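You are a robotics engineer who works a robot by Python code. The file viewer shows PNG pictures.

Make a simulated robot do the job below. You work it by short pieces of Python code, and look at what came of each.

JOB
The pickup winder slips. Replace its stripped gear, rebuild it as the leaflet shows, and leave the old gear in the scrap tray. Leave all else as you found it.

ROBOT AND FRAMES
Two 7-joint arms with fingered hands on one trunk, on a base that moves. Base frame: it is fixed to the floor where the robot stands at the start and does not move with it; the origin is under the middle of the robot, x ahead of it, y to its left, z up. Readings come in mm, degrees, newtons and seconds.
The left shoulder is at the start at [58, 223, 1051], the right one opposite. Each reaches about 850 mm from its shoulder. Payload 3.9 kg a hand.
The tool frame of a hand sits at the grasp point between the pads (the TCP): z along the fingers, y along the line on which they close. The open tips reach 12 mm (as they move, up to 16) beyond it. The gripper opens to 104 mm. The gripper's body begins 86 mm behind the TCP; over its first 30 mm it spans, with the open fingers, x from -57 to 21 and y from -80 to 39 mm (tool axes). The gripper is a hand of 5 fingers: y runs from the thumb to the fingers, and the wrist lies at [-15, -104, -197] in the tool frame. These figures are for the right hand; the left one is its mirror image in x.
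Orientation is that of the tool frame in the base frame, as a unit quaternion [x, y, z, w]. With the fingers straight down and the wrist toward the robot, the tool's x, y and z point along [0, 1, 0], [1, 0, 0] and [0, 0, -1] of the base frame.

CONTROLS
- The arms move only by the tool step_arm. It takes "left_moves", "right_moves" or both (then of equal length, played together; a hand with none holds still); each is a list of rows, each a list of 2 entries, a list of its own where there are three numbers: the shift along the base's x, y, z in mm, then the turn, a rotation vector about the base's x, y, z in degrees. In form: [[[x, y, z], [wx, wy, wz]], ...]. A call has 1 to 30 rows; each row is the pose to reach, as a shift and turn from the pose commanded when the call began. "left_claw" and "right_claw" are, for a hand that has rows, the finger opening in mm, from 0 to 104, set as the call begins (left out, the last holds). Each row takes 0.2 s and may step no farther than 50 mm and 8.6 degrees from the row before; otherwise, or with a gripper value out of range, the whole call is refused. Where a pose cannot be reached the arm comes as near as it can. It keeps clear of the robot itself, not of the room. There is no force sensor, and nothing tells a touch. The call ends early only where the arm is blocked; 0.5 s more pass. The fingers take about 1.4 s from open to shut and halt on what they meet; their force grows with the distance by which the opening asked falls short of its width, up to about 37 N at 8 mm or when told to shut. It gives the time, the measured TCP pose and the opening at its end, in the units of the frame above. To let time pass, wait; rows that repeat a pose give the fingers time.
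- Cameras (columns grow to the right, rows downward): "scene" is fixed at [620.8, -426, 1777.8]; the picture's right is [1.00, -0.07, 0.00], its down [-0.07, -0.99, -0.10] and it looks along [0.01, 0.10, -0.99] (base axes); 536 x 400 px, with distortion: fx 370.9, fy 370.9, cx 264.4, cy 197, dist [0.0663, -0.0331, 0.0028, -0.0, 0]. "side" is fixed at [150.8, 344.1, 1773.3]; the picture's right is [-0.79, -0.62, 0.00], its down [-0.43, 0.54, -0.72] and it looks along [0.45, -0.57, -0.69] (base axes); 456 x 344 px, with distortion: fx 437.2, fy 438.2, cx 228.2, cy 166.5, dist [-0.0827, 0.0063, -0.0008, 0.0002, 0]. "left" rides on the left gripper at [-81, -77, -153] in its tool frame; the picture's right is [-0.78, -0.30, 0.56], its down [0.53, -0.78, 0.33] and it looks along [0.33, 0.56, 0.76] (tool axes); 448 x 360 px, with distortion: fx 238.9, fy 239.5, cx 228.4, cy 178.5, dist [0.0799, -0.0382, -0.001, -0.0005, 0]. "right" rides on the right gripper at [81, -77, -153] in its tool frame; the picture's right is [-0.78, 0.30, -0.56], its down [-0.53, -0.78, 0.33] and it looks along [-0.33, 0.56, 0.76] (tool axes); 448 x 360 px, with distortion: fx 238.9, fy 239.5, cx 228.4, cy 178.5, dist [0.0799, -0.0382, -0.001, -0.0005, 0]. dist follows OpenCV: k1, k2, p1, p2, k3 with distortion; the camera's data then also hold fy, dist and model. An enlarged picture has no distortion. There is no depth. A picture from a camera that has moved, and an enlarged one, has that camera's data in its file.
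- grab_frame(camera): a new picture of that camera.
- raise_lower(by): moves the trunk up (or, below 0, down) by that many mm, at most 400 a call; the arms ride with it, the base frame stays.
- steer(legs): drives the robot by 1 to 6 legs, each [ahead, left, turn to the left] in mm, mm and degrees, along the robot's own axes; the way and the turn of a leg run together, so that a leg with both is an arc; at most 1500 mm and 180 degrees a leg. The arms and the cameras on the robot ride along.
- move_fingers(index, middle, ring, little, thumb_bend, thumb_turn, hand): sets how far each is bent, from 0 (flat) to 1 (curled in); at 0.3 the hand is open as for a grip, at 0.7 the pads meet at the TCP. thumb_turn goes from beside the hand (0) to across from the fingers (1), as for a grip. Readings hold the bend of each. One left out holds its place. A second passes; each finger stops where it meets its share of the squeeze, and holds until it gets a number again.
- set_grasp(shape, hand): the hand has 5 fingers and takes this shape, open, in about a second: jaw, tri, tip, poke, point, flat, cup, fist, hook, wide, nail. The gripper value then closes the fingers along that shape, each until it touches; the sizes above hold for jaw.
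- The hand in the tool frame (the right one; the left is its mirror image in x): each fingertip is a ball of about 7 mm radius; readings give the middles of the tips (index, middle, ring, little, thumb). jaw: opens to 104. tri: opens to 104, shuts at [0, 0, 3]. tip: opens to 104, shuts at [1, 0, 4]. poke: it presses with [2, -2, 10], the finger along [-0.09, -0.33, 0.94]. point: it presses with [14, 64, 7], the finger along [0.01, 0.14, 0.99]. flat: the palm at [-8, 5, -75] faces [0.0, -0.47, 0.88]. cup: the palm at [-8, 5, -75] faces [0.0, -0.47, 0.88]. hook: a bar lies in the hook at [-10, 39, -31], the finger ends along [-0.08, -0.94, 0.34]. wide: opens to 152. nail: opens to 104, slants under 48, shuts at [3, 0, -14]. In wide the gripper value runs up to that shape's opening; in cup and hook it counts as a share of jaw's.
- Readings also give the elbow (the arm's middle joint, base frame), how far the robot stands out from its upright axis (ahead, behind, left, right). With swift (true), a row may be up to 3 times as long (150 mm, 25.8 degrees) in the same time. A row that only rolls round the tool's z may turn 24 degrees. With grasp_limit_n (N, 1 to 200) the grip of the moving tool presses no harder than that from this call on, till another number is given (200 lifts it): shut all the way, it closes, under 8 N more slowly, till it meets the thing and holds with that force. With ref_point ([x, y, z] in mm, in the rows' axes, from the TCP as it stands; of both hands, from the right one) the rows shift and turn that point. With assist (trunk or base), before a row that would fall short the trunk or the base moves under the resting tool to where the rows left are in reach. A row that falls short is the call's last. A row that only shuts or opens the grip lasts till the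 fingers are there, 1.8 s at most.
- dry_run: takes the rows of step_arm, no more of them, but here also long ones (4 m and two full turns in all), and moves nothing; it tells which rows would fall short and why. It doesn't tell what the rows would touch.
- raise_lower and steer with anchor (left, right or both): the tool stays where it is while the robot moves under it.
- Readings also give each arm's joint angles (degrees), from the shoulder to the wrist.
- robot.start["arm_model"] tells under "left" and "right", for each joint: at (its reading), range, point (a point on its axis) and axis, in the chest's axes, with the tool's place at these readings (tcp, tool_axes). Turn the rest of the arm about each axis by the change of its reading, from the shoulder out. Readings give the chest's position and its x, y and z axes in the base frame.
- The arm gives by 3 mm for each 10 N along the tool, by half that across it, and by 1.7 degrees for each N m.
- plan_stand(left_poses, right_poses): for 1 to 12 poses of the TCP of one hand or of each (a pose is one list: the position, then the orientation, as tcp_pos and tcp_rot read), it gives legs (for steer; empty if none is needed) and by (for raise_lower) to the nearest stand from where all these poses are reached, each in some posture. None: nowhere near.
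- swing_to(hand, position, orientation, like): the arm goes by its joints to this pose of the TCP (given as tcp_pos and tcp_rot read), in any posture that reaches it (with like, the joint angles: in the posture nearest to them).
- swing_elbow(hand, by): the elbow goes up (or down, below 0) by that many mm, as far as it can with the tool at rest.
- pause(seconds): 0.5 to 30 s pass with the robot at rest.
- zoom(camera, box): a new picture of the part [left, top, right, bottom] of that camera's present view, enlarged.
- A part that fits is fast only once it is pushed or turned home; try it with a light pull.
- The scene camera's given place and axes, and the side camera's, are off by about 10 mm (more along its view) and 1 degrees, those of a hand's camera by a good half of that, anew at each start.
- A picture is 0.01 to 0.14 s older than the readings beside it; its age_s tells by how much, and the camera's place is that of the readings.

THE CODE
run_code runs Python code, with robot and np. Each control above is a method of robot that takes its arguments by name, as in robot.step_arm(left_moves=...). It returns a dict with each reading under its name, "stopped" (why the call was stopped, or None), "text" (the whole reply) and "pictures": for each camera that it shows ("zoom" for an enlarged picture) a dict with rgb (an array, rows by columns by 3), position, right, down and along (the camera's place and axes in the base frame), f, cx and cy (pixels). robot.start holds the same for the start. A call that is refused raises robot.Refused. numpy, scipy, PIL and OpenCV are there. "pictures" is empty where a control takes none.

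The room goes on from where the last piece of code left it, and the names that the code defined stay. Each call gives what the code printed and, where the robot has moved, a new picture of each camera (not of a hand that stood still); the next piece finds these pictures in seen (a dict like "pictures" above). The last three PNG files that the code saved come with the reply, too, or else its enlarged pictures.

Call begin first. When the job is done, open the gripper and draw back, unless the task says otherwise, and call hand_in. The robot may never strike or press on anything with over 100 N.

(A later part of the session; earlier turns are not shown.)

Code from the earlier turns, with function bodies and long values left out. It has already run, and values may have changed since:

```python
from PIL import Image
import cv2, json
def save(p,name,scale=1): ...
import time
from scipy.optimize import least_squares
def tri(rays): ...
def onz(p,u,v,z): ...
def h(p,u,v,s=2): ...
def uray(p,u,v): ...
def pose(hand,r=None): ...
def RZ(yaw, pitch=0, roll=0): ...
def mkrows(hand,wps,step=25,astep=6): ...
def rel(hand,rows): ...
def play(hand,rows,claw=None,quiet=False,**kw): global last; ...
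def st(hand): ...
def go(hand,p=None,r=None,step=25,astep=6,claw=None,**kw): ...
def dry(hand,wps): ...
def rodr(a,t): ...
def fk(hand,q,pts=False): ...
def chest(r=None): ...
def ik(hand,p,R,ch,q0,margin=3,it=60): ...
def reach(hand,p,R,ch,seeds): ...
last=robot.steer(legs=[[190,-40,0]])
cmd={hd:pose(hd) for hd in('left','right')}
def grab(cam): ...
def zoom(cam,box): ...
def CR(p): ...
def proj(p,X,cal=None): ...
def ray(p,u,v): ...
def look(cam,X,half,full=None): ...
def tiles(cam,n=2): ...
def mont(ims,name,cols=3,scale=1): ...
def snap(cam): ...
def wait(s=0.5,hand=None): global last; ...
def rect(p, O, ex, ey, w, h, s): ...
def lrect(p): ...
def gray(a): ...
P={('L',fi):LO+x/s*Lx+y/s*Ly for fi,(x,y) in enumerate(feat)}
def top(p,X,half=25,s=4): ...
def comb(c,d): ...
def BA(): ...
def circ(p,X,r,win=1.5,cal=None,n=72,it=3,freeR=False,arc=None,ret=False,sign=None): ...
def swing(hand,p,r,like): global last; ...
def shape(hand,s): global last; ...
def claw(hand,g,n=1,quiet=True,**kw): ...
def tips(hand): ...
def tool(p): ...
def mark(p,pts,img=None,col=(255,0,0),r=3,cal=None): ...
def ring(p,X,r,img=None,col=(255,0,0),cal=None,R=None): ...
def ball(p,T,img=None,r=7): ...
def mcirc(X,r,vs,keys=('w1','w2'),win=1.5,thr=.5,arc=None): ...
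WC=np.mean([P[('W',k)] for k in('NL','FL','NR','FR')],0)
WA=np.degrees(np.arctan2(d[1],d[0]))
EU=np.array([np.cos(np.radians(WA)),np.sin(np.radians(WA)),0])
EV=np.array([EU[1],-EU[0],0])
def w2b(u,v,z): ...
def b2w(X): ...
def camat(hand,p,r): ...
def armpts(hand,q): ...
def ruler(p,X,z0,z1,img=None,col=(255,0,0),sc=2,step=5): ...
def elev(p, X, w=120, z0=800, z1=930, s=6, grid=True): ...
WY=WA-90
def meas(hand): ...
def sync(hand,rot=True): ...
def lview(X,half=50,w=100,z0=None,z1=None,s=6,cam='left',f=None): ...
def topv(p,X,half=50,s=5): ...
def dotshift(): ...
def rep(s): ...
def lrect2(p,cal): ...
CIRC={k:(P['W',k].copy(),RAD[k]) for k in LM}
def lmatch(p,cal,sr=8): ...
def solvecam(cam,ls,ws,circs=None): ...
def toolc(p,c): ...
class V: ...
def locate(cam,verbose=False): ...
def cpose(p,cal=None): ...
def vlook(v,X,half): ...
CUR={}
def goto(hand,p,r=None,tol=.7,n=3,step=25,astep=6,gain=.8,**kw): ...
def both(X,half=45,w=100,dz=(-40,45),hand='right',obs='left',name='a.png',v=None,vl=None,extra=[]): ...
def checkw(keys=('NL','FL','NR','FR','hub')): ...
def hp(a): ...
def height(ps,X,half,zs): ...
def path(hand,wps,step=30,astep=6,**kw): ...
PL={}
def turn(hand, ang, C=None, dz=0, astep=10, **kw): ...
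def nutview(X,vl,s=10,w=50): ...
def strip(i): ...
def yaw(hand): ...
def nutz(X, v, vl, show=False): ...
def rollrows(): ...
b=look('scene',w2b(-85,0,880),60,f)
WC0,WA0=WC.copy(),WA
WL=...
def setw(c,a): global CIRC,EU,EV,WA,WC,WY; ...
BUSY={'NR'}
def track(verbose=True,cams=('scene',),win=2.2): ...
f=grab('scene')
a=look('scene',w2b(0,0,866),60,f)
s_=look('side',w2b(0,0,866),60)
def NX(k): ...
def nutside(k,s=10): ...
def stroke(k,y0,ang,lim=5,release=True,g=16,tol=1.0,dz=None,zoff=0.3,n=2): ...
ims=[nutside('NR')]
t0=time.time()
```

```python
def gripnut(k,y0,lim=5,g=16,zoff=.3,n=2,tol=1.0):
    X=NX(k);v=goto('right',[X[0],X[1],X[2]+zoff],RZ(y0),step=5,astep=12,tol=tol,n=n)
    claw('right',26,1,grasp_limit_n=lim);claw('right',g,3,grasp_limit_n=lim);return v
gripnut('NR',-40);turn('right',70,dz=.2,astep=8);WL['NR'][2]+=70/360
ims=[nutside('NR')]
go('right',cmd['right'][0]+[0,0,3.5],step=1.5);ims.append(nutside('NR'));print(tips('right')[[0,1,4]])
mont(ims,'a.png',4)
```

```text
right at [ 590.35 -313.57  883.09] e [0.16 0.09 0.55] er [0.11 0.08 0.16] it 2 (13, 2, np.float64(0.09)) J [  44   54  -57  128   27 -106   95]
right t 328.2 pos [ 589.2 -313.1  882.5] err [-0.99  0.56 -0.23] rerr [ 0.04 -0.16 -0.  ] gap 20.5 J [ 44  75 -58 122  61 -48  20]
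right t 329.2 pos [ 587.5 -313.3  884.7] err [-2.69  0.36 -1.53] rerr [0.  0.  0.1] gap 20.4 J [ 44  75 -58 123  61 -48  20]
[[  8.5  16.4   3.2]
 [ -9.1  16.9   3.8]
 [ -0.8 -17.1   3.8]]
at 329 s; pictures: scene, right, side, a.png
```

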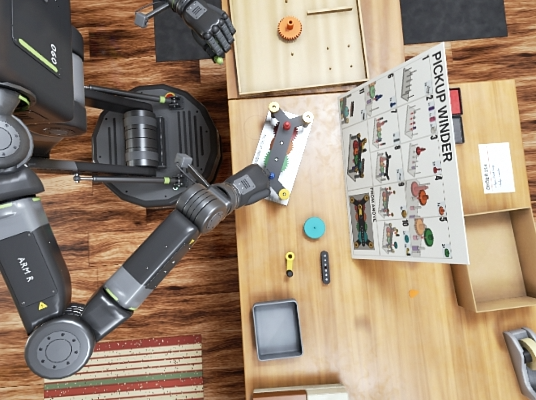

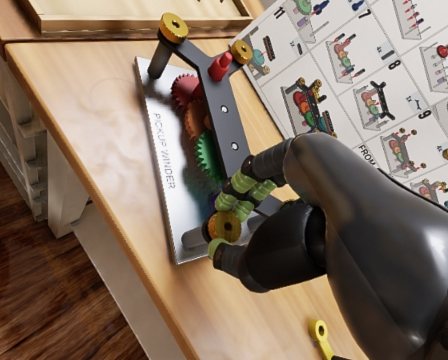

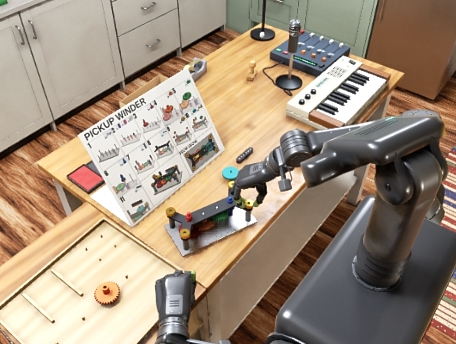

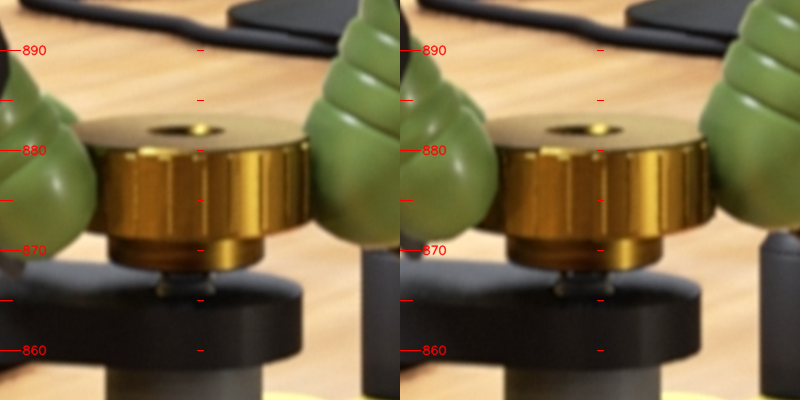

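```python
def vshift(a,b,z0,z1,hw=70,s=10,top=895,sr=60):
    y0,y1=int((top-z1)*s),int((top-z0)*s);cx=a.shape[1]//2
    t=gray(a)[y0:y1,cx-hw:cx+hw];ya=max(0,y0-sr);im=gray(b)[ya:y1+20,cx-hw-25:cx+hw+25]
    c=cv2.matchTemplate(im,t,cv2.TM_CCOEFF_NORMED);j,i=np.unravel_index(c.argmax(),c.shape);return (y0-(ya+j))/s,round(float(c.max()),2)
def pulltest(k,d=3.5):
    a=nutside(k);go('right',cmd['right'][0]+[0,0,d],step=1.5,quiet=True);b=nutside(k);z=WL[k][2]
    s1=vshift(a,b,z-13,z+2);s2=vshift(a,b,856,864,100);print('  pull',s1,s2)
    free=s1[0]-s2[0]>1.0
    if not free:go('right',cmd['right'][0]-[0,0,d],step=2,quiet=True)
    return free,b
def finish(k,ang,back):
    turn('right',ang,dz=ang/360,astep=8,quiet=True);WL[k][2]+=ang/360
    claw('right',34,2);go('right',cmd['right'][0]+[0,0,3],quiet=True);turn('right',back,astep=14,quiet=True);track()
go('right',cmd['right'][0]-[0,0,3.5],step=2,quiet=True);finish('NR',90,-160)
ims=[]
for i in range(4):
    gripnut('NR',-40,n=1);turn('right',70,dz=.2,astep=8,quiet=True);WL['NR'][2]+=70/360
    free,b=pulltest('NR');ims.append(b);print(WL['NR'][2]-879.7,free)
    if free:break
    finish('NR',90,-160)
mont(ims,'a.png',4)
```

```text
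winder [-0.42 -0.04] -0.85 ['NL', 'FL', 'FR', 'pO', 'pG'] res 0.19
right at [ 589.95 -314.17  883.23] e [-0.23 -0.5   0.25] er [-0.22  0.24  0.08] it 1 (13, 2, np.float64(0.06)) J [  46   54  -59  128   28 -105   96]
  pull (np.float64(0.0), 0.99) (np.float64(0.0), 1.0)
3.172222222222217 False
winder [-0.43 -0.04] -0.85 ['NL', 'FL', 'FR', 'pO', 'pG'] res 0.18
right at [ 590.46 -314.26  883.06] e [ 0.3  -0.61 -0.37] er [-0.03 -0.1  -0.11] it 1 (13, 2, np.float64(0.1)) J [  47   55  -60  128   28 -105   97]
  pull (np.float64(0.0), 1.0) (np.float64(0.0), 1.0)
3.6166666666666742 False
winder [-0.43 -0.03] -0.85 ['NL', 'FL', 'FR', 'pO', 'pG'] res 0.19
right at [ 590.69 -314.07  883.49] e [ 0.53 -0.42 -0.37] er [-0.35 -0.24  0.18] it 1 (13, 2, np.float64(0.07)) J [  49   56  -63  128   29 -104   99]
  pull (np.float64(3.6), 0.99) (np.float64(0.0), 1.0)
4.061111111111131 True
at 383 s; pictures: scene, side, a.png
```

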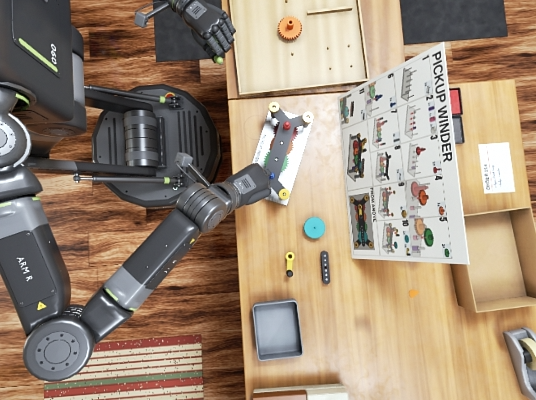

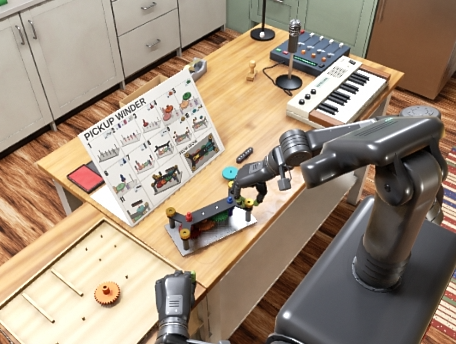

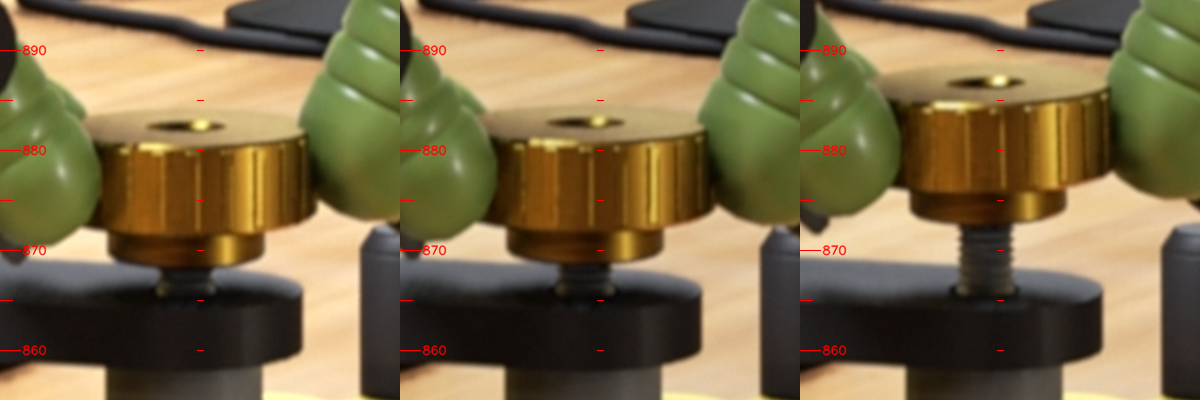

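```python
SPOT={'NR':[600,-535],'FR':[600,-475],'NL':[600,-415],'FL':[668,-425]}
def setdown(name,xy,ztcp,r=RZ(0),opento=36,zsafe=925):
    c=cmd['right'][0]
    path('right',[([c[0],c[1],zsafe],None),([xy[0],xy[1],zsafe],r),([xy[0],xy[1],ztcp+25],None)],quiet=True)
    v=goto('right',[xy[0],xy[1],ztcp+8],r,tol=1.5,n=0,step=8)
    go('right',cmd['right'][0]+[0,0,ztcp-v.p[2]],step=3,quiet=True);wait(.5);v=locate('right',True);PL[name]=(v.p.copy(),v.r)
    a=vlook(v,v.p,45);claw('right',opento,4);go('right',cmd['right'][0]+[0,0,35],step=8,quiet=True);b=look('right',v.p,45)
    go('right',[xy[0],xy[1],zsafe],quiet=True);return [a,b]
go('right',cmd['right'][0]+[0,0,12],step=2);v=locate('right',True);vl=locate('left',True);CUR['left']=vl
X=NX('NR');b=vlook(vl,[X[0],X[1],882],40);e1=elev(b,X,50,860,910,10)
ims=setdown('NR',SPOT['NR'],818.3)
mont([e1]+ims,'a.png',3)
```

```text
right t 384.2 pos [ 588.5 -312.2  899.1] err [-1.67  1.44 -0.47] rerr [-0.27 -0.24 -0.16] gap 20.7 J [ 52  77 -64 124  63 -49  21]
right located [ 589.93 -312.59  900.67] vs pic [ 0.26 -1.39  0.46] (114, 2, np.float64(0.08))
left located [561.29 -19.46 900.42] vs pic [-0.   -0.74 -0.37] (106, 0, np.float64(0.09))
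right at [ 598.67 -535.24  826.01] e [-1.33 -0.24 -0.29] er [-0.46 -0.26 -0.02] it 0 (0, 0, np.float64(0.0)) J [ 41  88 -68 100  64 -27  27]
right located [ 599.71 -532.07  818.29] vs pic [0. 0. 0.] (0, 0, np.float64(0.0))
at 395 s; pictures: scene, right, side, a.png
```

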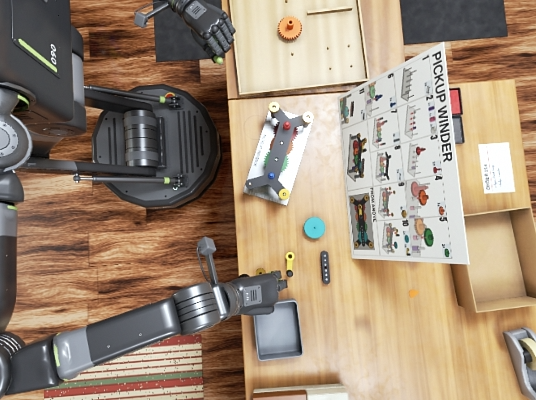

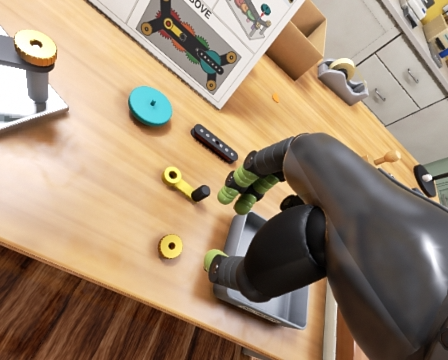

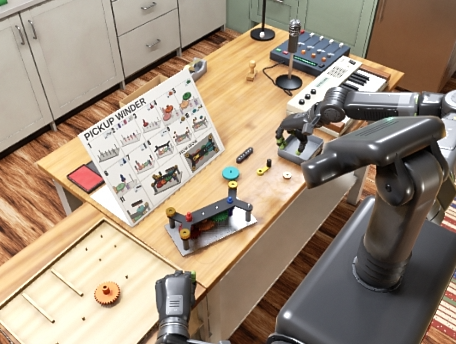

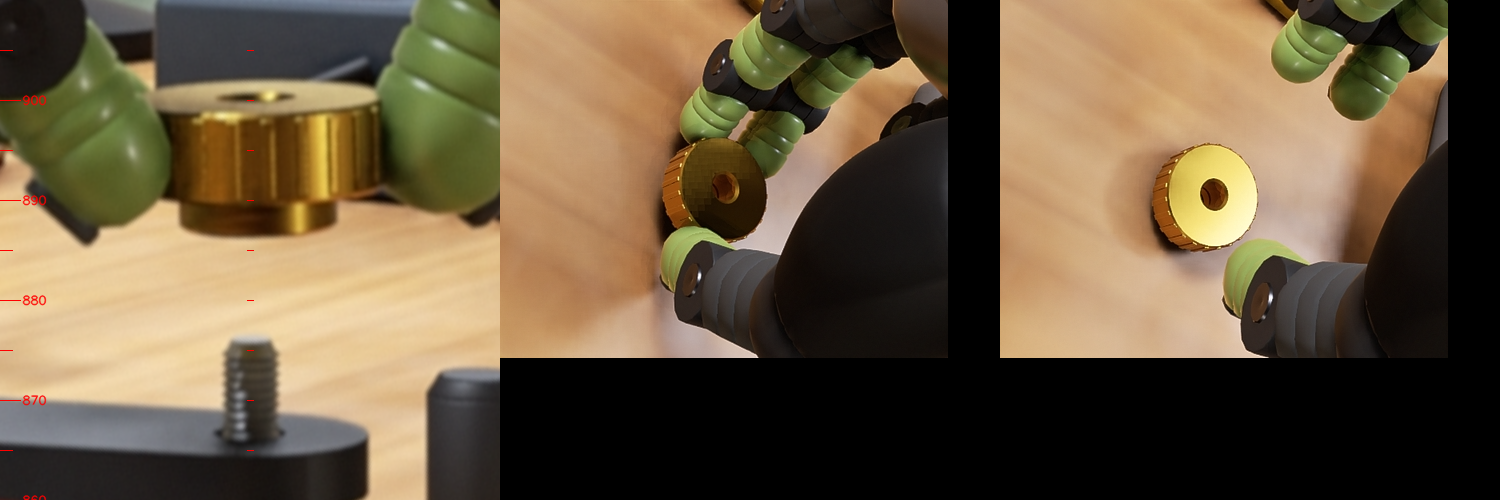

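```python
WL.pop('NR');WL['sNR']=[-97.76,-42.85,876.1,2.05];BUSY={'FR'};track()
QR=[42,50,-42,120,35,-90,55]
X=NX('FR');swing('right',[X[0]-20,X[1]-30,965],RZ(0),QR)
go('left',[560,-10,975]);wait(.5);CUR['left']=locate('left',True)
go('right',[X[0],X[1],905],RZ(0),claw=38)
goto('right',[X[0],X[1],893],RZ(0),n=1,tol=1.2)
def loosen(k,y0,zoff=-.2):
    gripnut(k,y0,zoff=zoff,tol=.8);print(tips('right')[[0,1,4]].tolist())
    claw('right',13,3,grasp_limit_n=11);print(tips('right')[[0,1,4]].tolist());ims=[nutside(k)]
    for a in(15,7.5,7.5):
        turn('right',a,astep=4,quiet=True);ims.append(nutside(k));print(tips('right')[[0,1,4]].tolist(),pose('right')[0]-cmd['right'][0])
    claw('right',16,2,grasp_limit_n=5);WL[k][2]+=30/360
    mont([cv2.resize(i[90:290],None,fx=2,fy=1.3,interpolation=cv2.INTER_CUBIC) for i in ims],'a.png',1)
loosen('FR',0)
```

```text
winder [-0.53  0.04] -0.94 ['NL', 'FL', 'pO', 'pG', 'sNR'] res 0.25
None
right t 396.8 pos [ 650.4 -375.5  966.2] err [ 0.76 -0.52  1.2 ] rerr [ 0.08 -0.08  0.  ] gap 35.5 J [ 40  66 -32 117  54 -76  38]
left t 398.1 pos [558.1  -6.7 975. ] err [-1.9  3.3  0. ] rerr [0.21 0.13 0.24] gap 95.9 J [ 16  50 -45 136   6 -19  39]
left located [559.99  -7.84 974.6 ] vs pic [ 1.88 -0.64  0.22] (120, 0, np.float64(0.09))
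right t 400.0 pos [ 668.8 -343.   905.3] err [-0.84  1.98  0.3 ] rerr [-0.08 -0.08  0.  ] gap 36.5 J [ 38  58 -37 113  44 -74  41]
right at [ 669.83 -344.58  893.45] e [0.2  0.4  0.45] er [ 0.14 -0.15  0.19] it 1 (76, 5, np.float64(0.11)) J [ 36  58 -38 112  43 -72  41]
right at [ 669.67 -345.44  880.08] e [ 0.03 -0.46  0.58] er [ 0.13 -0.13  0.17] it 1 (70, 4, np.float64(0.1)) J [ 35  58 -38 112  41 -70  41]
[[9.2, 16.6, 3.7], [-9.2, 17.2, 4.2], [-1.1, -18.5, 3.4]]
[[9.2, 16.6, 3.7], [-9.1, 15.3, 4.0], [0.7, -17.5, 2.9]]
[[9.2, 16.6, 3.7], [-9.9, 14.8, 2.6], [0.5, -18.1, 3.4]] [ 0.46 -2.02 -0.3 ]
[[9.2, 16.6, 3.7], [-9.0, 15.8, 3.8], [0.5, -18.1, 3.4]] [ 0.86 -0.12 -2.1 ]
[[8.6, 17.2, 3.6], [-9.3, 15.0, 4.3], [0.5, -18.1, 3.4]] [ 0.96 -0.22 -2.3 ]
at 412 s; pictures: scene, right, left, side, a.png
```

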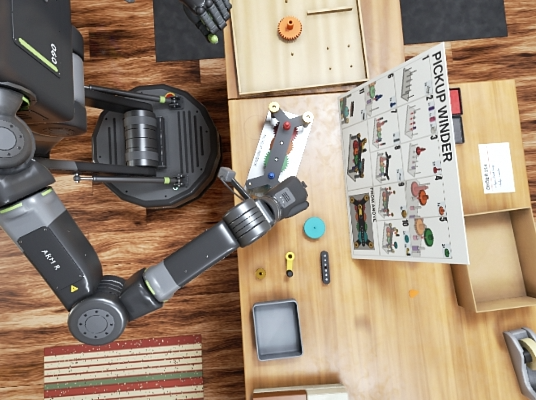

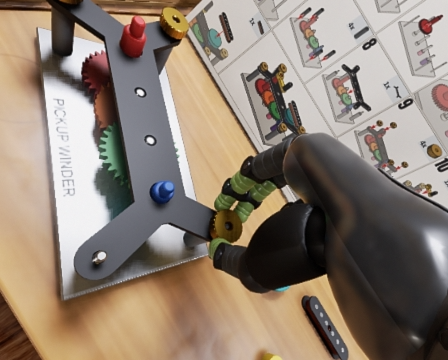

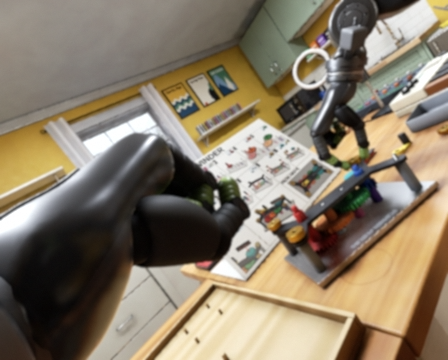

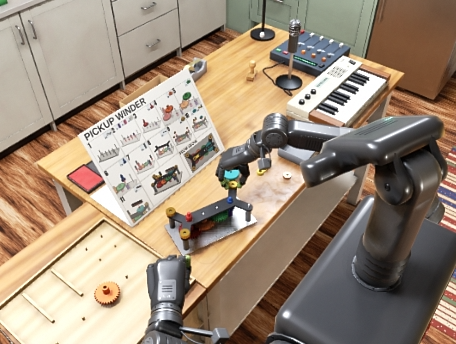

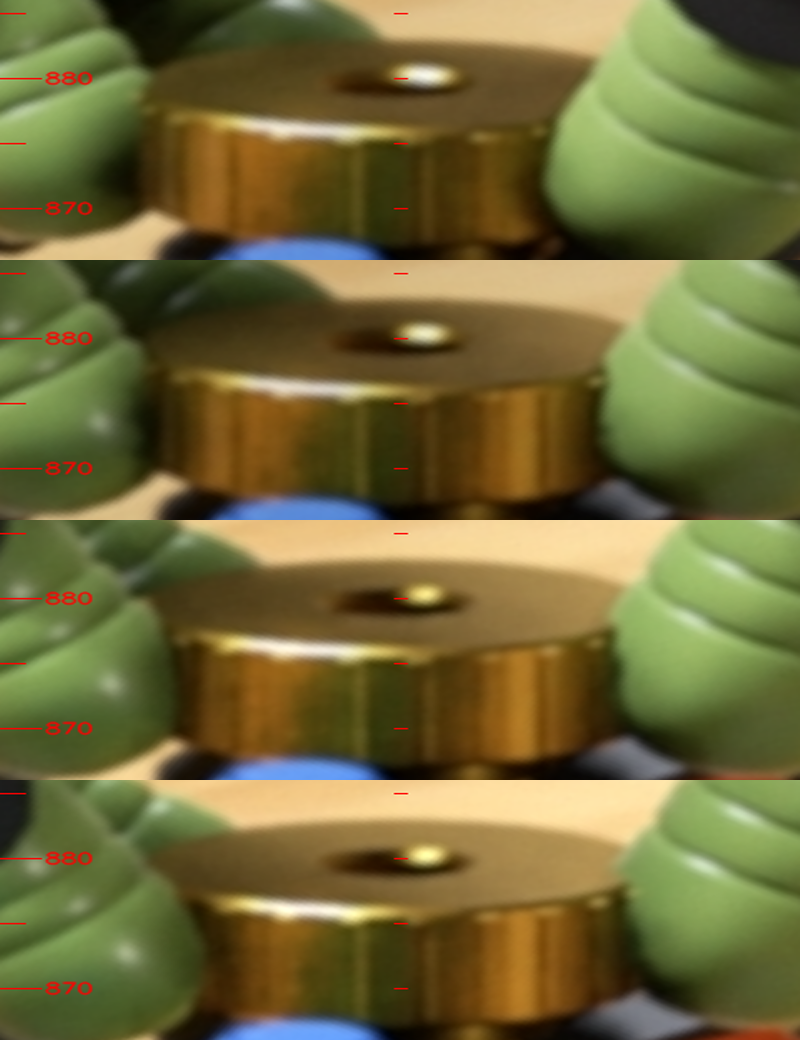

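```python
WL['FR'][2]=879.7
def strips(ims,name='a.png'):mont([cv2.resize(i[90:290],None,fx=2,fy=1.3,interpolation=cv2.INTER_CUBIC) for i in ims],name,1)
claw('right',12,4,grasp_limit_n=17);print(last['right_finger_gap'],tips('right')[[0,1,4]].tolist());ims=[nutside('FR')]
for a in(7.5,7.5,7.5):
    turn('right',a,astep=4,quiet=True);ims.append(nutside('FR'));print(tips('right')[[0,1,4]].tolist(),pose('right')[0]-cmd['right'][0])
strips(ims);track()
```

```text
17.3 [[9.3, 15.6, 4.2], [-8.7, 16.2, 3.4], [-0.2, -15.6, 3.0]]
[[9.3, 15.6, 4.2], [-9.1, 14.7, 3.7], [0.5, -15.5, 3.2]] [ 0.86  0.98 -1.9 ]
[[9.3, 15.6, 4.2], [-9.1, 14.7, 3.7], [0.5, -15.5, 3.2]] [ 0.86  0.88 -1.9 ]
[[8.7, 12.8, 2.5], [-8.4, 14.4, 3.7], [-1.3, -14.1, 1.7]] [ 0.26  1.48 -1.8 ]
winder [-0.54  0.06] -0.94 ['NL', 'FL', 'pO', 'pG', 'sNR'] res 0.25
at 415 s; pictures: scene, right, side, a.png
```

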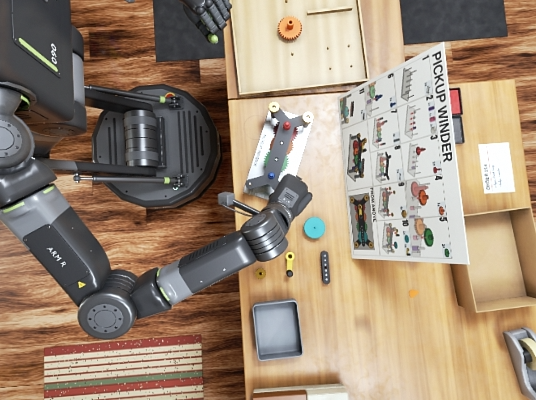

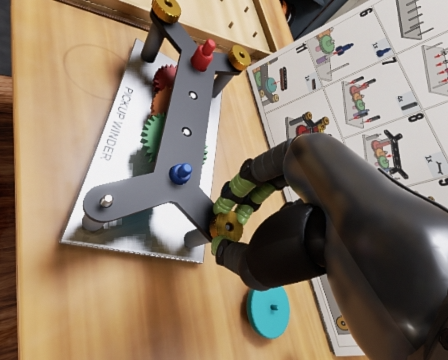

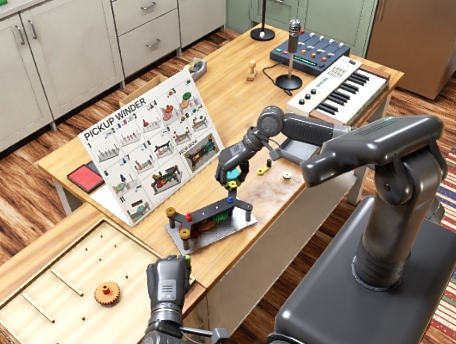

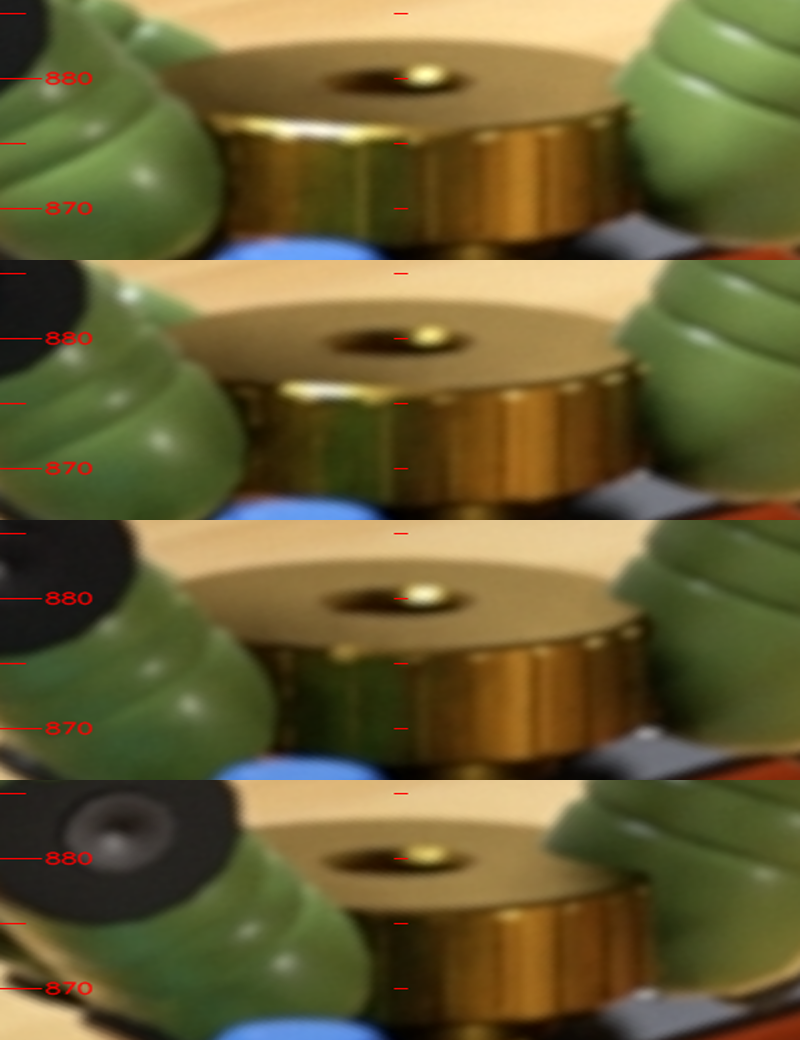

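```python
WL['FR'][2]+=22/360
claw('right',34,3,grasp_limit_n=5);go('right',cmd['right'][0]+[0,0,4],quiet=True)
def unscrew(k,ranges,pullyaw=30,maxn=12):
    ims=[]
    for i in range(maxn):
        y0,y1=ranges(WL[k][2]-879.7)
        d=y0-yaw('right')
        if abs(d)>1:turn('right',d,astep=14,quiet=True)
        gripnut(k,y0,n=1)
        turn('right',pullyaw-y0,dz=(pullyaw-y0)/360,astep=8,quiet=True);WL[k][2]+=(pullyaw-y0)/360
        if WL[k][2]-879.7>3.7:
            free,b=pulltest(k);ims.append(b)
            if free:print('free at',WL[k][2]-879.7);mont(ims,'a.png',4);return True
        else:ims.append(nutside(k))
        turn('right',y1-pullyaw,dz=(y1-pullyaw)/360,astep=8,quiet=True);WL[k][2]+=(y1-pullyaw)/360
        claw('right',34,2);go('right',cmd['right'][0]+[0,0,3],quiet=True);turn('right',y0-y1,astep=14,quiet=True)
        if i%2==0:track()
    mont(ims,'a.png',4);return False
t0=time.time()
print(unscrew('FR',lambda h:(-10,130) if h<1.2 else (-35,130),maxn=6),WL['FR'][2]-879.7,time.time()-t0)
```

```text
right at [ 669.81 -345.54  879.77] e [ 0.17 -0.58 -0.29] er [-0.23 -0.02 -0.27] it 1 (61, 2, np.float64(0.09)) J [ 35  55 -39 113  34 -77  52]
winder [-0.52  0.05] -0.92 ['NL', 'FL', 'pO', 'pG'] res 0.24
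right at [ 669.78 -344.88  880.83] e [0.1  0.1  0.38] er [-0.2  -0.12 -0.01] it 0 (60, 3, np.float64(0.08)) J [ 40  58 -45 113  36 -75  55]
right at [ 669.46 -345.35  880.81] e [-0.22 -0.38 -0.03] er [-0.17 -0.12 -0.11] it 0 (60, 3, np.float64(0.08)) J [ 40  58 -46 113  36 -75  56]
winder [-0.52  0.05] -0.93 ['NL', 'FL', 'pO', 'pG'] res 0.24
right at [ 669.59 -344.75  881.17] e [-0.09  0.22 -0.06] er [ 0.05 -0.   -0.03] it 1 (37, 1, np.float64(0.08)) J [ 44  51 -49 112  27 -94  78]
right at [ 669.43 -344.53  882.35] e [-0.25  0.44  0.67] er [-0.29  0.07 -0.09] it 0 (37, 1, np.float64(0.09)) J [ 46  52 -52 112  28 -94  80]
winder [-0.51  0.06] -0.92 ['NL', 'FL', 'pO', 'pG'] res 0.24
right at [ 669.93 -345.23  882.45] e [ 0.23 -0.26  0.3 ] er [-0.16  0.24  0.16] it 1 (37, 1, np.float64(0.08)) J [ 47  52 -53 112  29 -93  80]
False 2.6027777777779875 259.7019143104553
at 505 s; pictures: scene, right, side, a.png
```

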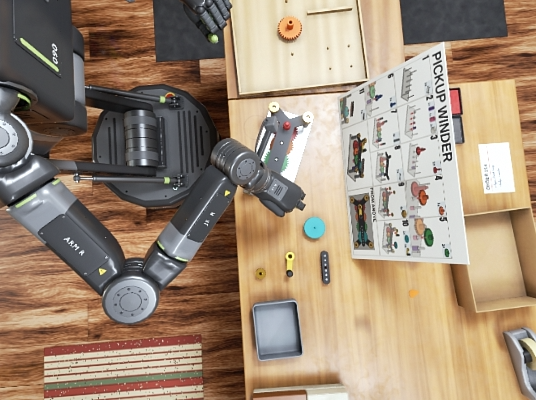

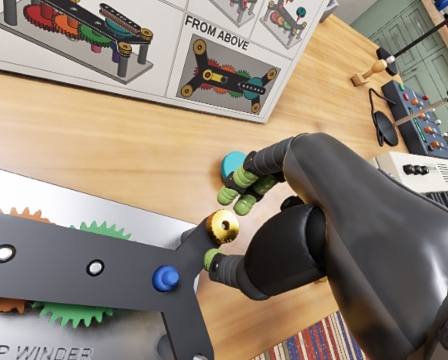

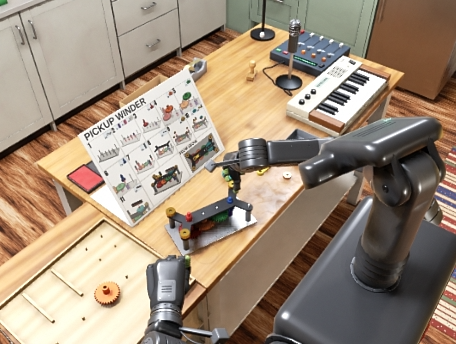

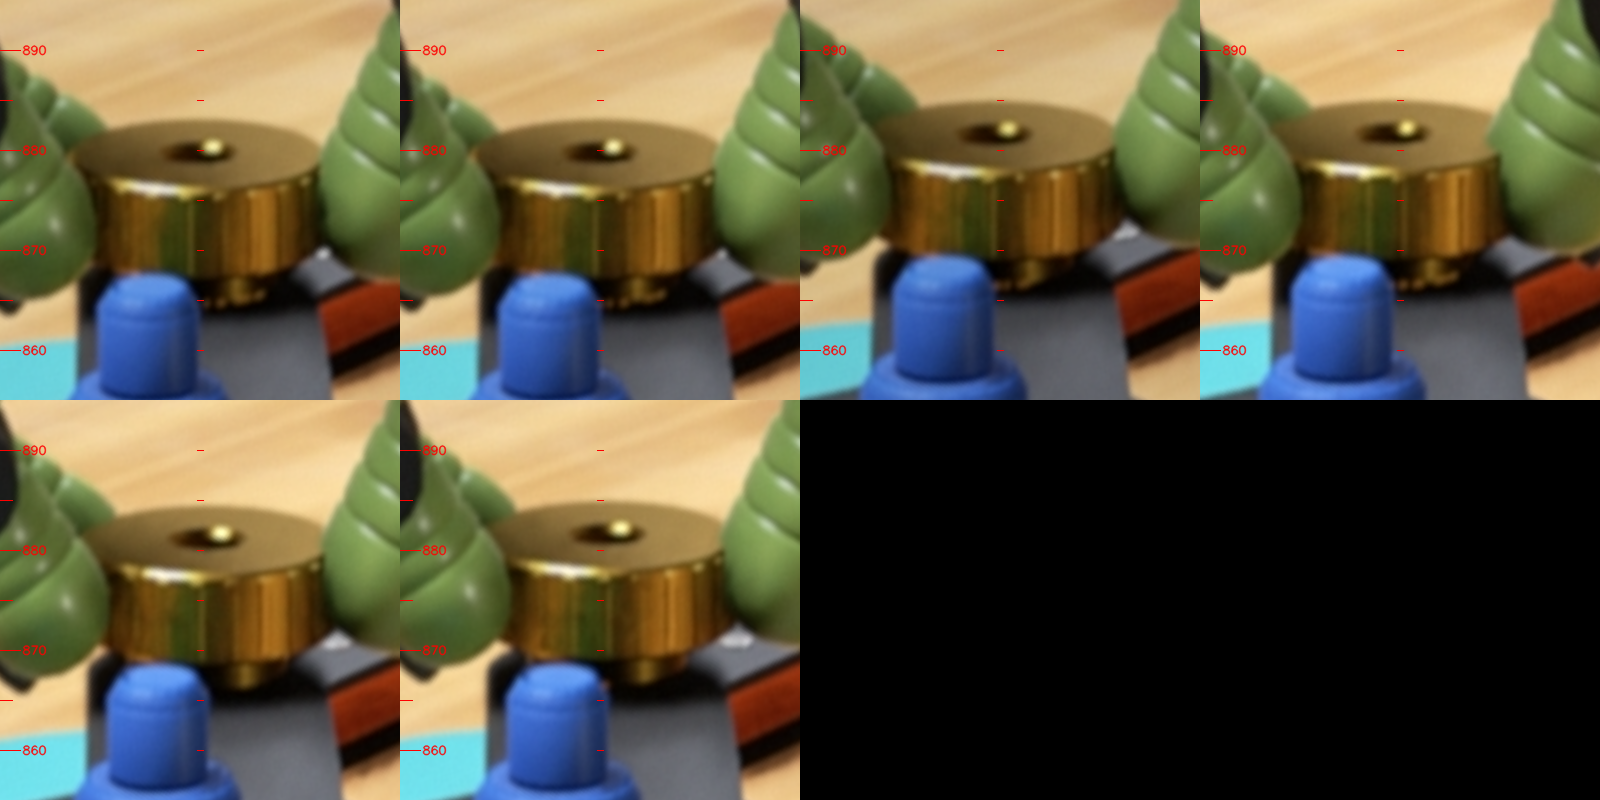

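```python
M=np.array(Image.open('a.png'));NREF={'FR':M[:400,:400].copy()}
def rise(k,b):
    a=NREF[k];s1=vshift(a,b,873,883,60,sr=70);s2=vshift(a,b,857,865,105,sr=40);return round(s1[0]-s2[0],2),s1[1],s2[1]
print([rise('FR',M[j*400:j*400+400,i*400:i*400+400]) for j,i in[(0,1),(0,2),(0,3),(1,0),(1,1)]])
WL['FR'][2]=879.7+1.2
def unscrew(k,ranges,pullyaw=30,maxn=12,lim=6):
    ims=[]
    for i in range(maxn):
        y0,y1=ranges(WL[k][2]-879.7)
        d=y0-yaw('right')
        if abs(d)>1:turn('right',d,astep=14,quiet=True)
        gripnut(k,y0,n=1,lim=lim,zoff=0)
        turn('right',pullyaw-y0,dz=(pullyaw-y0)/360,astep=8,quiet=True);WL[k][2]+=(pullyaw-y0)/360
        b=nutside(k);r=rise(k,b);print('  rise',r,'expected',round(WL[k][2]-879.7,2))
        if min(r[1:])>.7 and abs(r[0]-(WL[k][2]-879.7))<1.2:WL[k][2]=879.7+r[0]
        if WL[k][2]-879.7>3.5:
            free,b=pulltest(k)
            if free:print('free at',WL[k][2]-879.7);mont(ims+[b],'a.png',4);return True
        ims.append(b)
        turn('right',y1-pullyaw,dz=(y1-pullyaw)/360,astep=8,quiet=True);WL[k][2]+=(y1-pullyaw)/360
        claw('right',34,2);go('right',cmd['right'][0]+[0,0,3],quiet=True);turn('right',y0-y1,astep=14,quiet=True)
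        if i%2==1:track()
    mont(ims,'a.png',4);return False
print(unscrew('FR',lambda h:(-35,130),maxn=8,lim=5),WL['FR'][2]-879.7)
```

```text
[(np.float64(0.0), 0.99, 1.0), (np.float64(0.0), 0.98, 0.99), (np.float64(0.1), 0.96, 0.99), (np.float64(0.3), 0.99, 0.98), (np.float64(0.8), 0.97, 0.98)]
right at [ 670.51 -343.99  881.33] e [0.81 0.97 0.43] er [ 0.01  0.09 -0.19] it 1 (37, 1, np.float64(0.09)) J [ 49  53 -56 112  30 -93  82]
  rise (np.float64(1.1), 0.93, 0.96) expected 1.38
right at [ 669.46 -345.25  881.11] e [-0.24 -0.29  0.03] er [ 0.07 -0.09 -0.19] it 1 (37, 1, np.float64(0.09)) J [ 51  54 -58 112  31 -92  83]
  rise (np.float64(1.4), 0.95, 0.96) expected 1.56
winder [-0.52  0.06] -0.92 ['NL', 'FL', 'pO', 'pG'] res 0.24
right at [ 670.05 -344.76  880.91] e [ 0.36  0.2  -0.47] er [-0.01  0.06 -0.1 ] it 0 (37, 1, np.float64(0.09)) J [ 53  54 -61 112  32 -91  84]
  rise (np.float64(1.7), 0.98, 0.96) expected 1.86
right at [ 669.85 -345.52  881.26] e [ 0.16 -0.56 -0.42] er [-0.01 -0.12 -0.15] it 0 (37, 1, np.float64(0.09)) J [ 54  55 -63 112  32 -90  86]
  rise (np.float64(2.1), 0.96, 0.97) expected 2.16
winder [-0.52  0.07] -0.92 ['NL', 'FL', 'pO', 'pG'] res 0.24
right at [ 669.36 -344.69  882.18] e [-0.33  0.27  0.11] er [ 0.01 -0.18 -0.03] it 1 (37, 1, np.float64(0.08)) J [ 56  55 -64 112  33 -90  86]
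  rise (np.float64(2.4), 0.95, 0.97) expected 2.56
right at [ 669.91 -344.3   882.38] e [0.21 0.66 0.  ] er [-0.07 -0.12  0.05] it 0 (37, 1, np.float64(0.08)) J [ 57  56 -67 112  33 -89  87]
  rise (np.float64(2.8), 0.93, 0.97) expected 2.86
winder [-0.52  0.08] -0.92 ['NL', 'FL', 'pO', 'pG'] res 0.23
right at [ 669.57 -345.49  883.02] e [-0.12 -0.54  0.24] er [0.19 0.31 0.15] it 1 (37, 1, np.float64(0.07)) J [ 60  56 -69 112  35 -88  88]
  rise (np.float64(3.3), 0.98, 0.96) expected 3.26
right at [ 670.03 -344.91  883.  ] e [ 0.34  0.04 -0.28] er [-0.03  0.05  0.04] it 1 (37, 1, np.float64(0.08)) J [ 62  57 -72 112  35 -88  89]
  rise (np.float64(3.7), 0.96, 0.97) expected 3.76
  pull (np.float64(0.0), 0.99) (np.float64(0.0), 1.0)
winder [-0.51  0.08] -0.92 ['NL', 'FL', 'pO', 'pG'] res 0.21
False 3.977777777777874
at 627 s; pictures: scene, side, a.png
```

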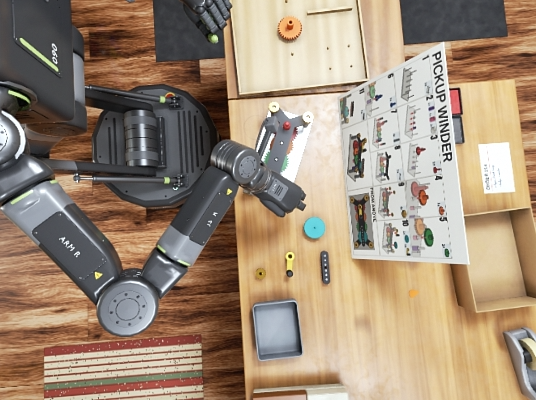

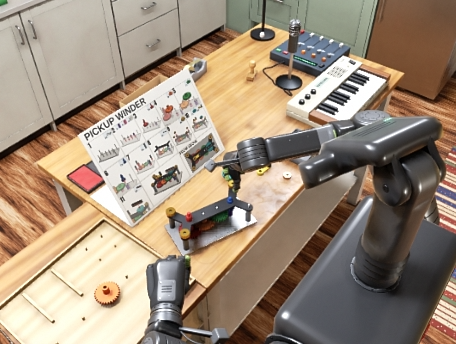

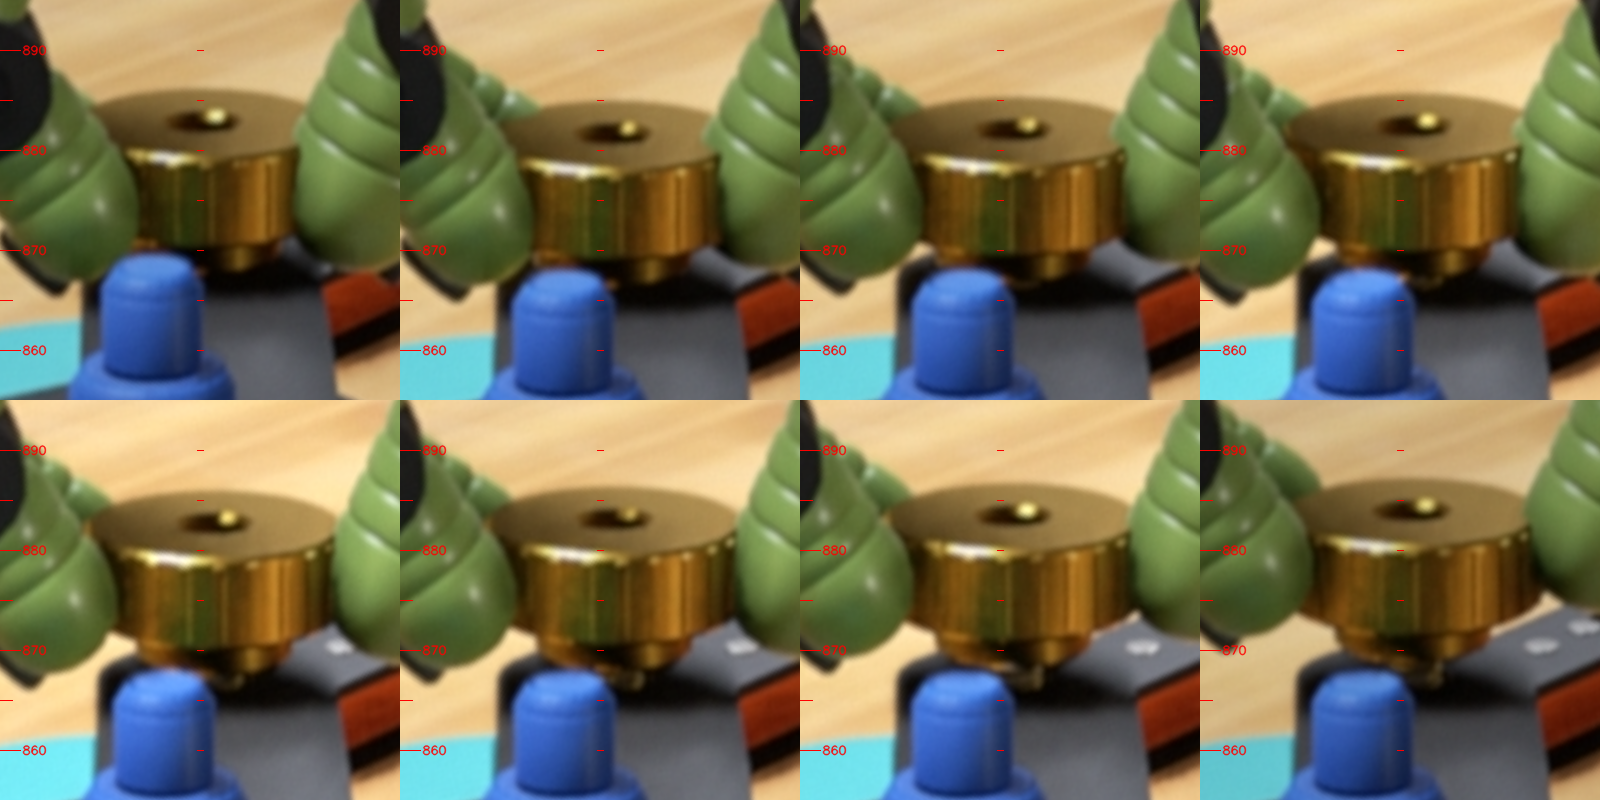

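```python
ok=unscrew('FR',lambda h:(-35,130),maxn=3,lim=5)
if ok:
    go('right',cmd['right'][0]+[0,0,12],step=2);e1=nutside('FR')
    ims=setdown('FR',SPOT['FR'],818.3);mont([e1]+ims,'b.png',3)
```

```text
right at [ 670.11 -345.15  883.92] e [ 0.41 -0.22  0.25] er [ 0.01  0.15 -0.02] it 0 (37, 1, np.float64(0.08)) J [ 64  57 -74 112  36 -87  90]
  rise (np.float64(3.7), 0.96, 0.97) expected 4.16
  pull (np.float64(3.5), 0.96) (np.float64(-0.1), 0.98)
free at 3.7000000000000455
right t 636.1 pos [ 668.9 -345.1  898.3] err [-0.8  -0.16 -1.06] rerr [-0.16 -0.04 -0.1 ] gap 20.0 J [ 68  70 -77 105  76 -46   6]
right at [ 601.79 -474.49  826.5 ] e [1.79 0.51 0.2 ] er [-0.17  0.05  0.36] it 0 (9, 0, np.float64(0.13)) J [ 55  85 -81 108  50 -33  44]
right located [ 601.35 -474.27  817.07] vs pic [ 0.86 -0.69  0.24] (7, 0, np.float64(0.13))
at 647 s; pictures: scene, right, side, a.png, b.png
```

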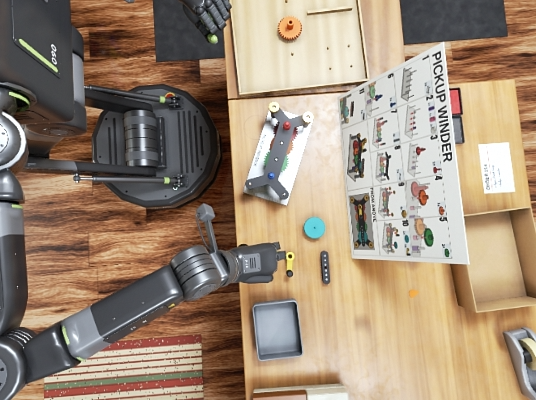

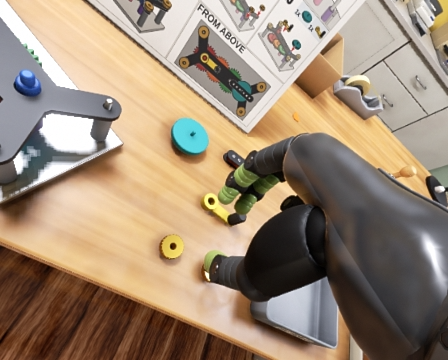

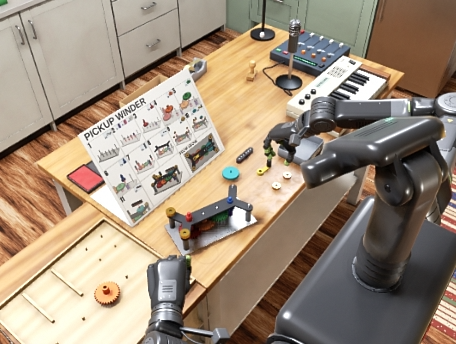

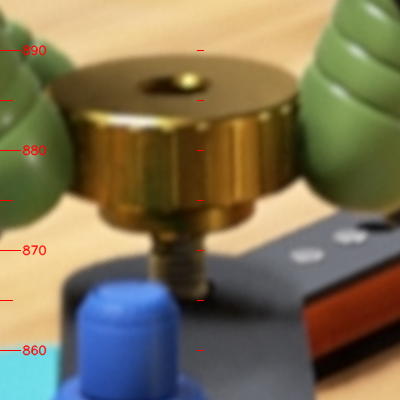

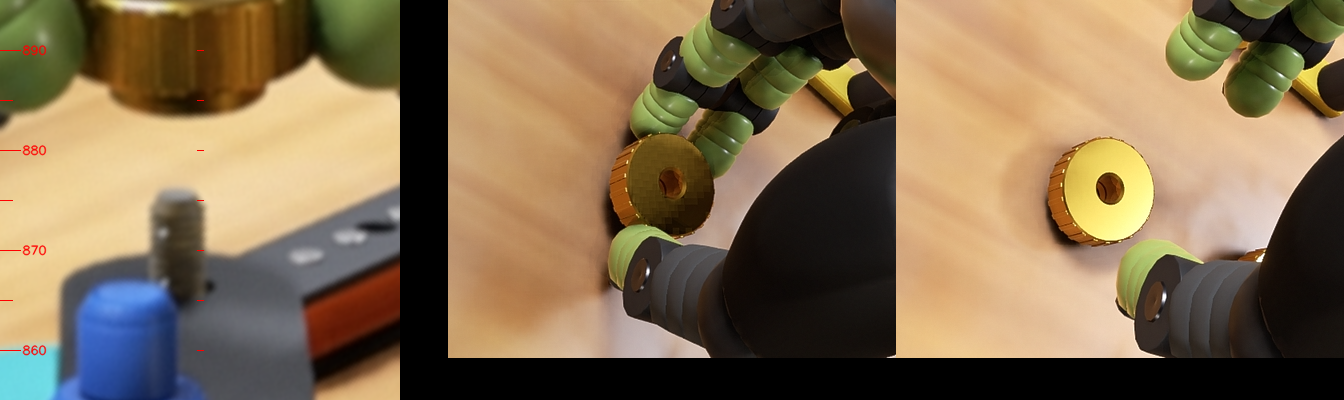

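```python
WL.pop('FR');WL['sFR']=[-97.76,42.85,876.1,2.05];BUSY={'NL'};track()
pL2,rL2=[500,30,895],RZ(-35,50)
c=camat('left',pL2,rL2);print(c['position'],proj(c,[NX('NL'),NX('FL'),NX('sNR')]))
print(dry('left',[(pL2,rL2)]))
go('left',pL2,rL2);wait(.5);CUR['left']=locate('left',True);print(last['left_elbow'],last['stands out'])
X=NX('NL');go('right',[620,-400,975]);swing('right',[X[0]-10,X[1]-90,975],RZ(0),[50,35,-50,112,35,-95,55])
```

```text
winder [-0.52  0.06] -0.93 ['FL', 'pO', 'pG', 'sNR', 'sFR'] res 0.2
[316.96  59.16 933.94] [[285.21 162.64]
 [276.8  160.71]
 [397.87  86.6 ]]
every row is in reach
left fingertips at the last pose, as now bent (base frame): [[455.0, 54.0, 930.0], [464.0, 68.0, 928.0], [467.0, 84.0, 930.0], [473.0, 95.0, 932.0], [484.0, 18.0, 923.0]]
left t 648.0 pos [497.1  32.8 896.6] err [-2.9  2.8  1.6] rerr [-0.03  0.03  0.03] gap 95.9 J [-26  35 -24 136 -20 -10  35]
left located [499.08  31.94 895.59] vs pic [ 1.42 -0.16 -0.17] (149, 0, np.float64(0.08))
[96.0, 364.9, 935.7] [477.0, 369.0, 477.0, 615.0]
right t 650.7 pos [ 621.5 -398.1  974.8] err [ 1.5  1.9 -0.2] rerr [-0.08  0.08  0.4 ] gap 35.0 J [ 72  82 -72 120  62 -62  44]
None
right t 653.1 pos [ 652.1 -221.1  975.9] err [0.26 0.52 0.9 ] rerr [-0.08 -0.08  0.  ] gap 35.0 J [ 55  43 -48 121  41 -96  55]
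at 653 s; pictures: scene, right, left, side, 1362_zoom.png, 1363_zoom.png, 1368_zoom.png
```

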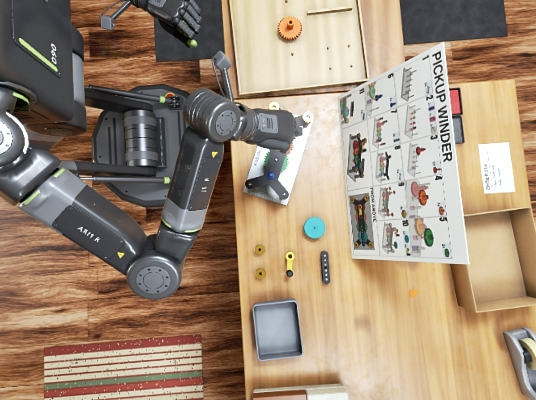

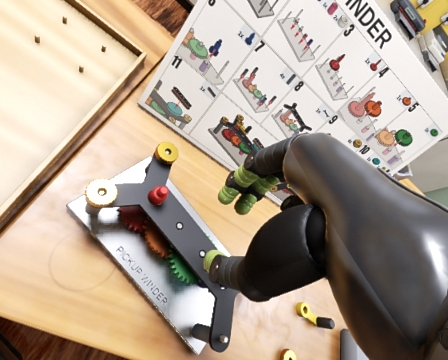

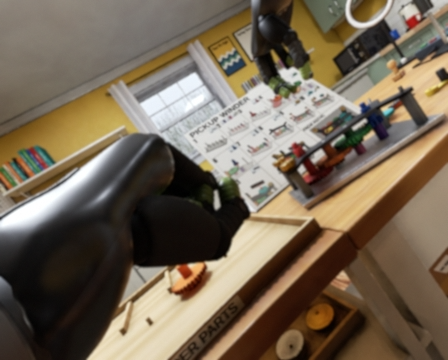

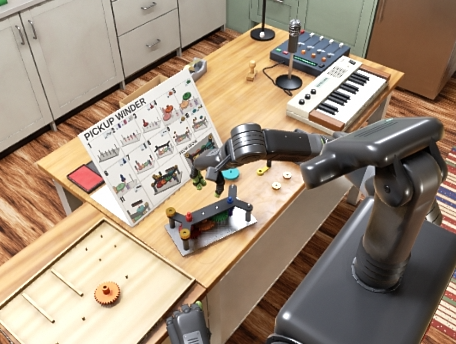

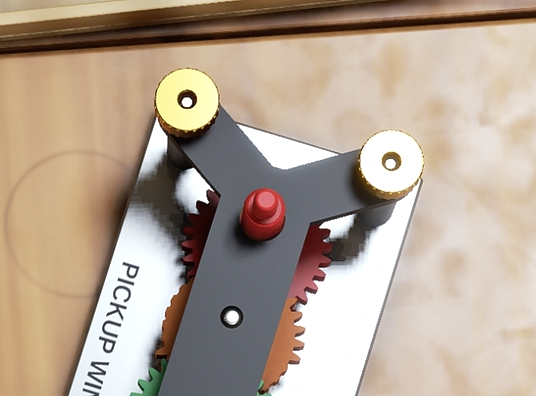

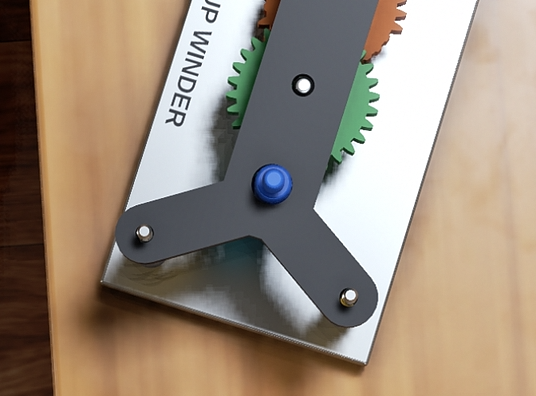

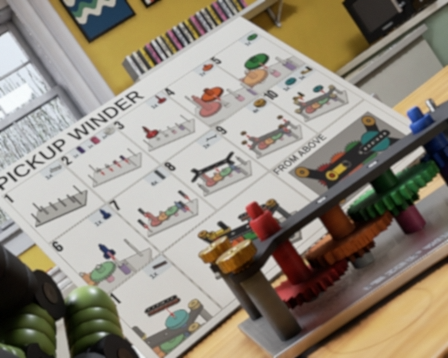

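```python
claw('right',33)
go('right',[X[0],X[1],925],RZ(55));goto('right',[X[0],X[1],900],RZ(55),n=1,tol=1.2)
v=goto('right',[X[0],X[1],880],RZ(55),step=5,n=1,tol=1)
CUR['left']=locate('left');b=vlook(CUR['left'],X+[0,0,10],60);save({'rgb':elev(b,X,120,850,930,8)},'b.png')
NREF['NL']=nutside('NL');save({'rgb':NREF['NL']},'a.png')
```

```text
right t 656.4 pos [ 661.7 -130.9  925. ] err [-0.14  0.72  0.  ] rerr [-0.22  0.07  0.2 ] gap 31.8 J [ 56  37 -53 105  66 -72  -1]
right at [ 661.19 -131.31  900.29] e [-0.65  0.32  0.29] er [-0.14  0.06  0.09] it 1 (0, 1, np.float64(0.01)) J [ 53  37 -54 104  64 -69  -2]
right at [ 661.63 -130.14  879.67] e [-0.21  1.48 -0.33] er [-0.17  0.07  0.13] it 1 (0, 1, np.float64(0.09)) J [ 51  37 -54 102  62 -67  -4]
at 661 s; pictures: scene, right, side, b.png, a.png
```

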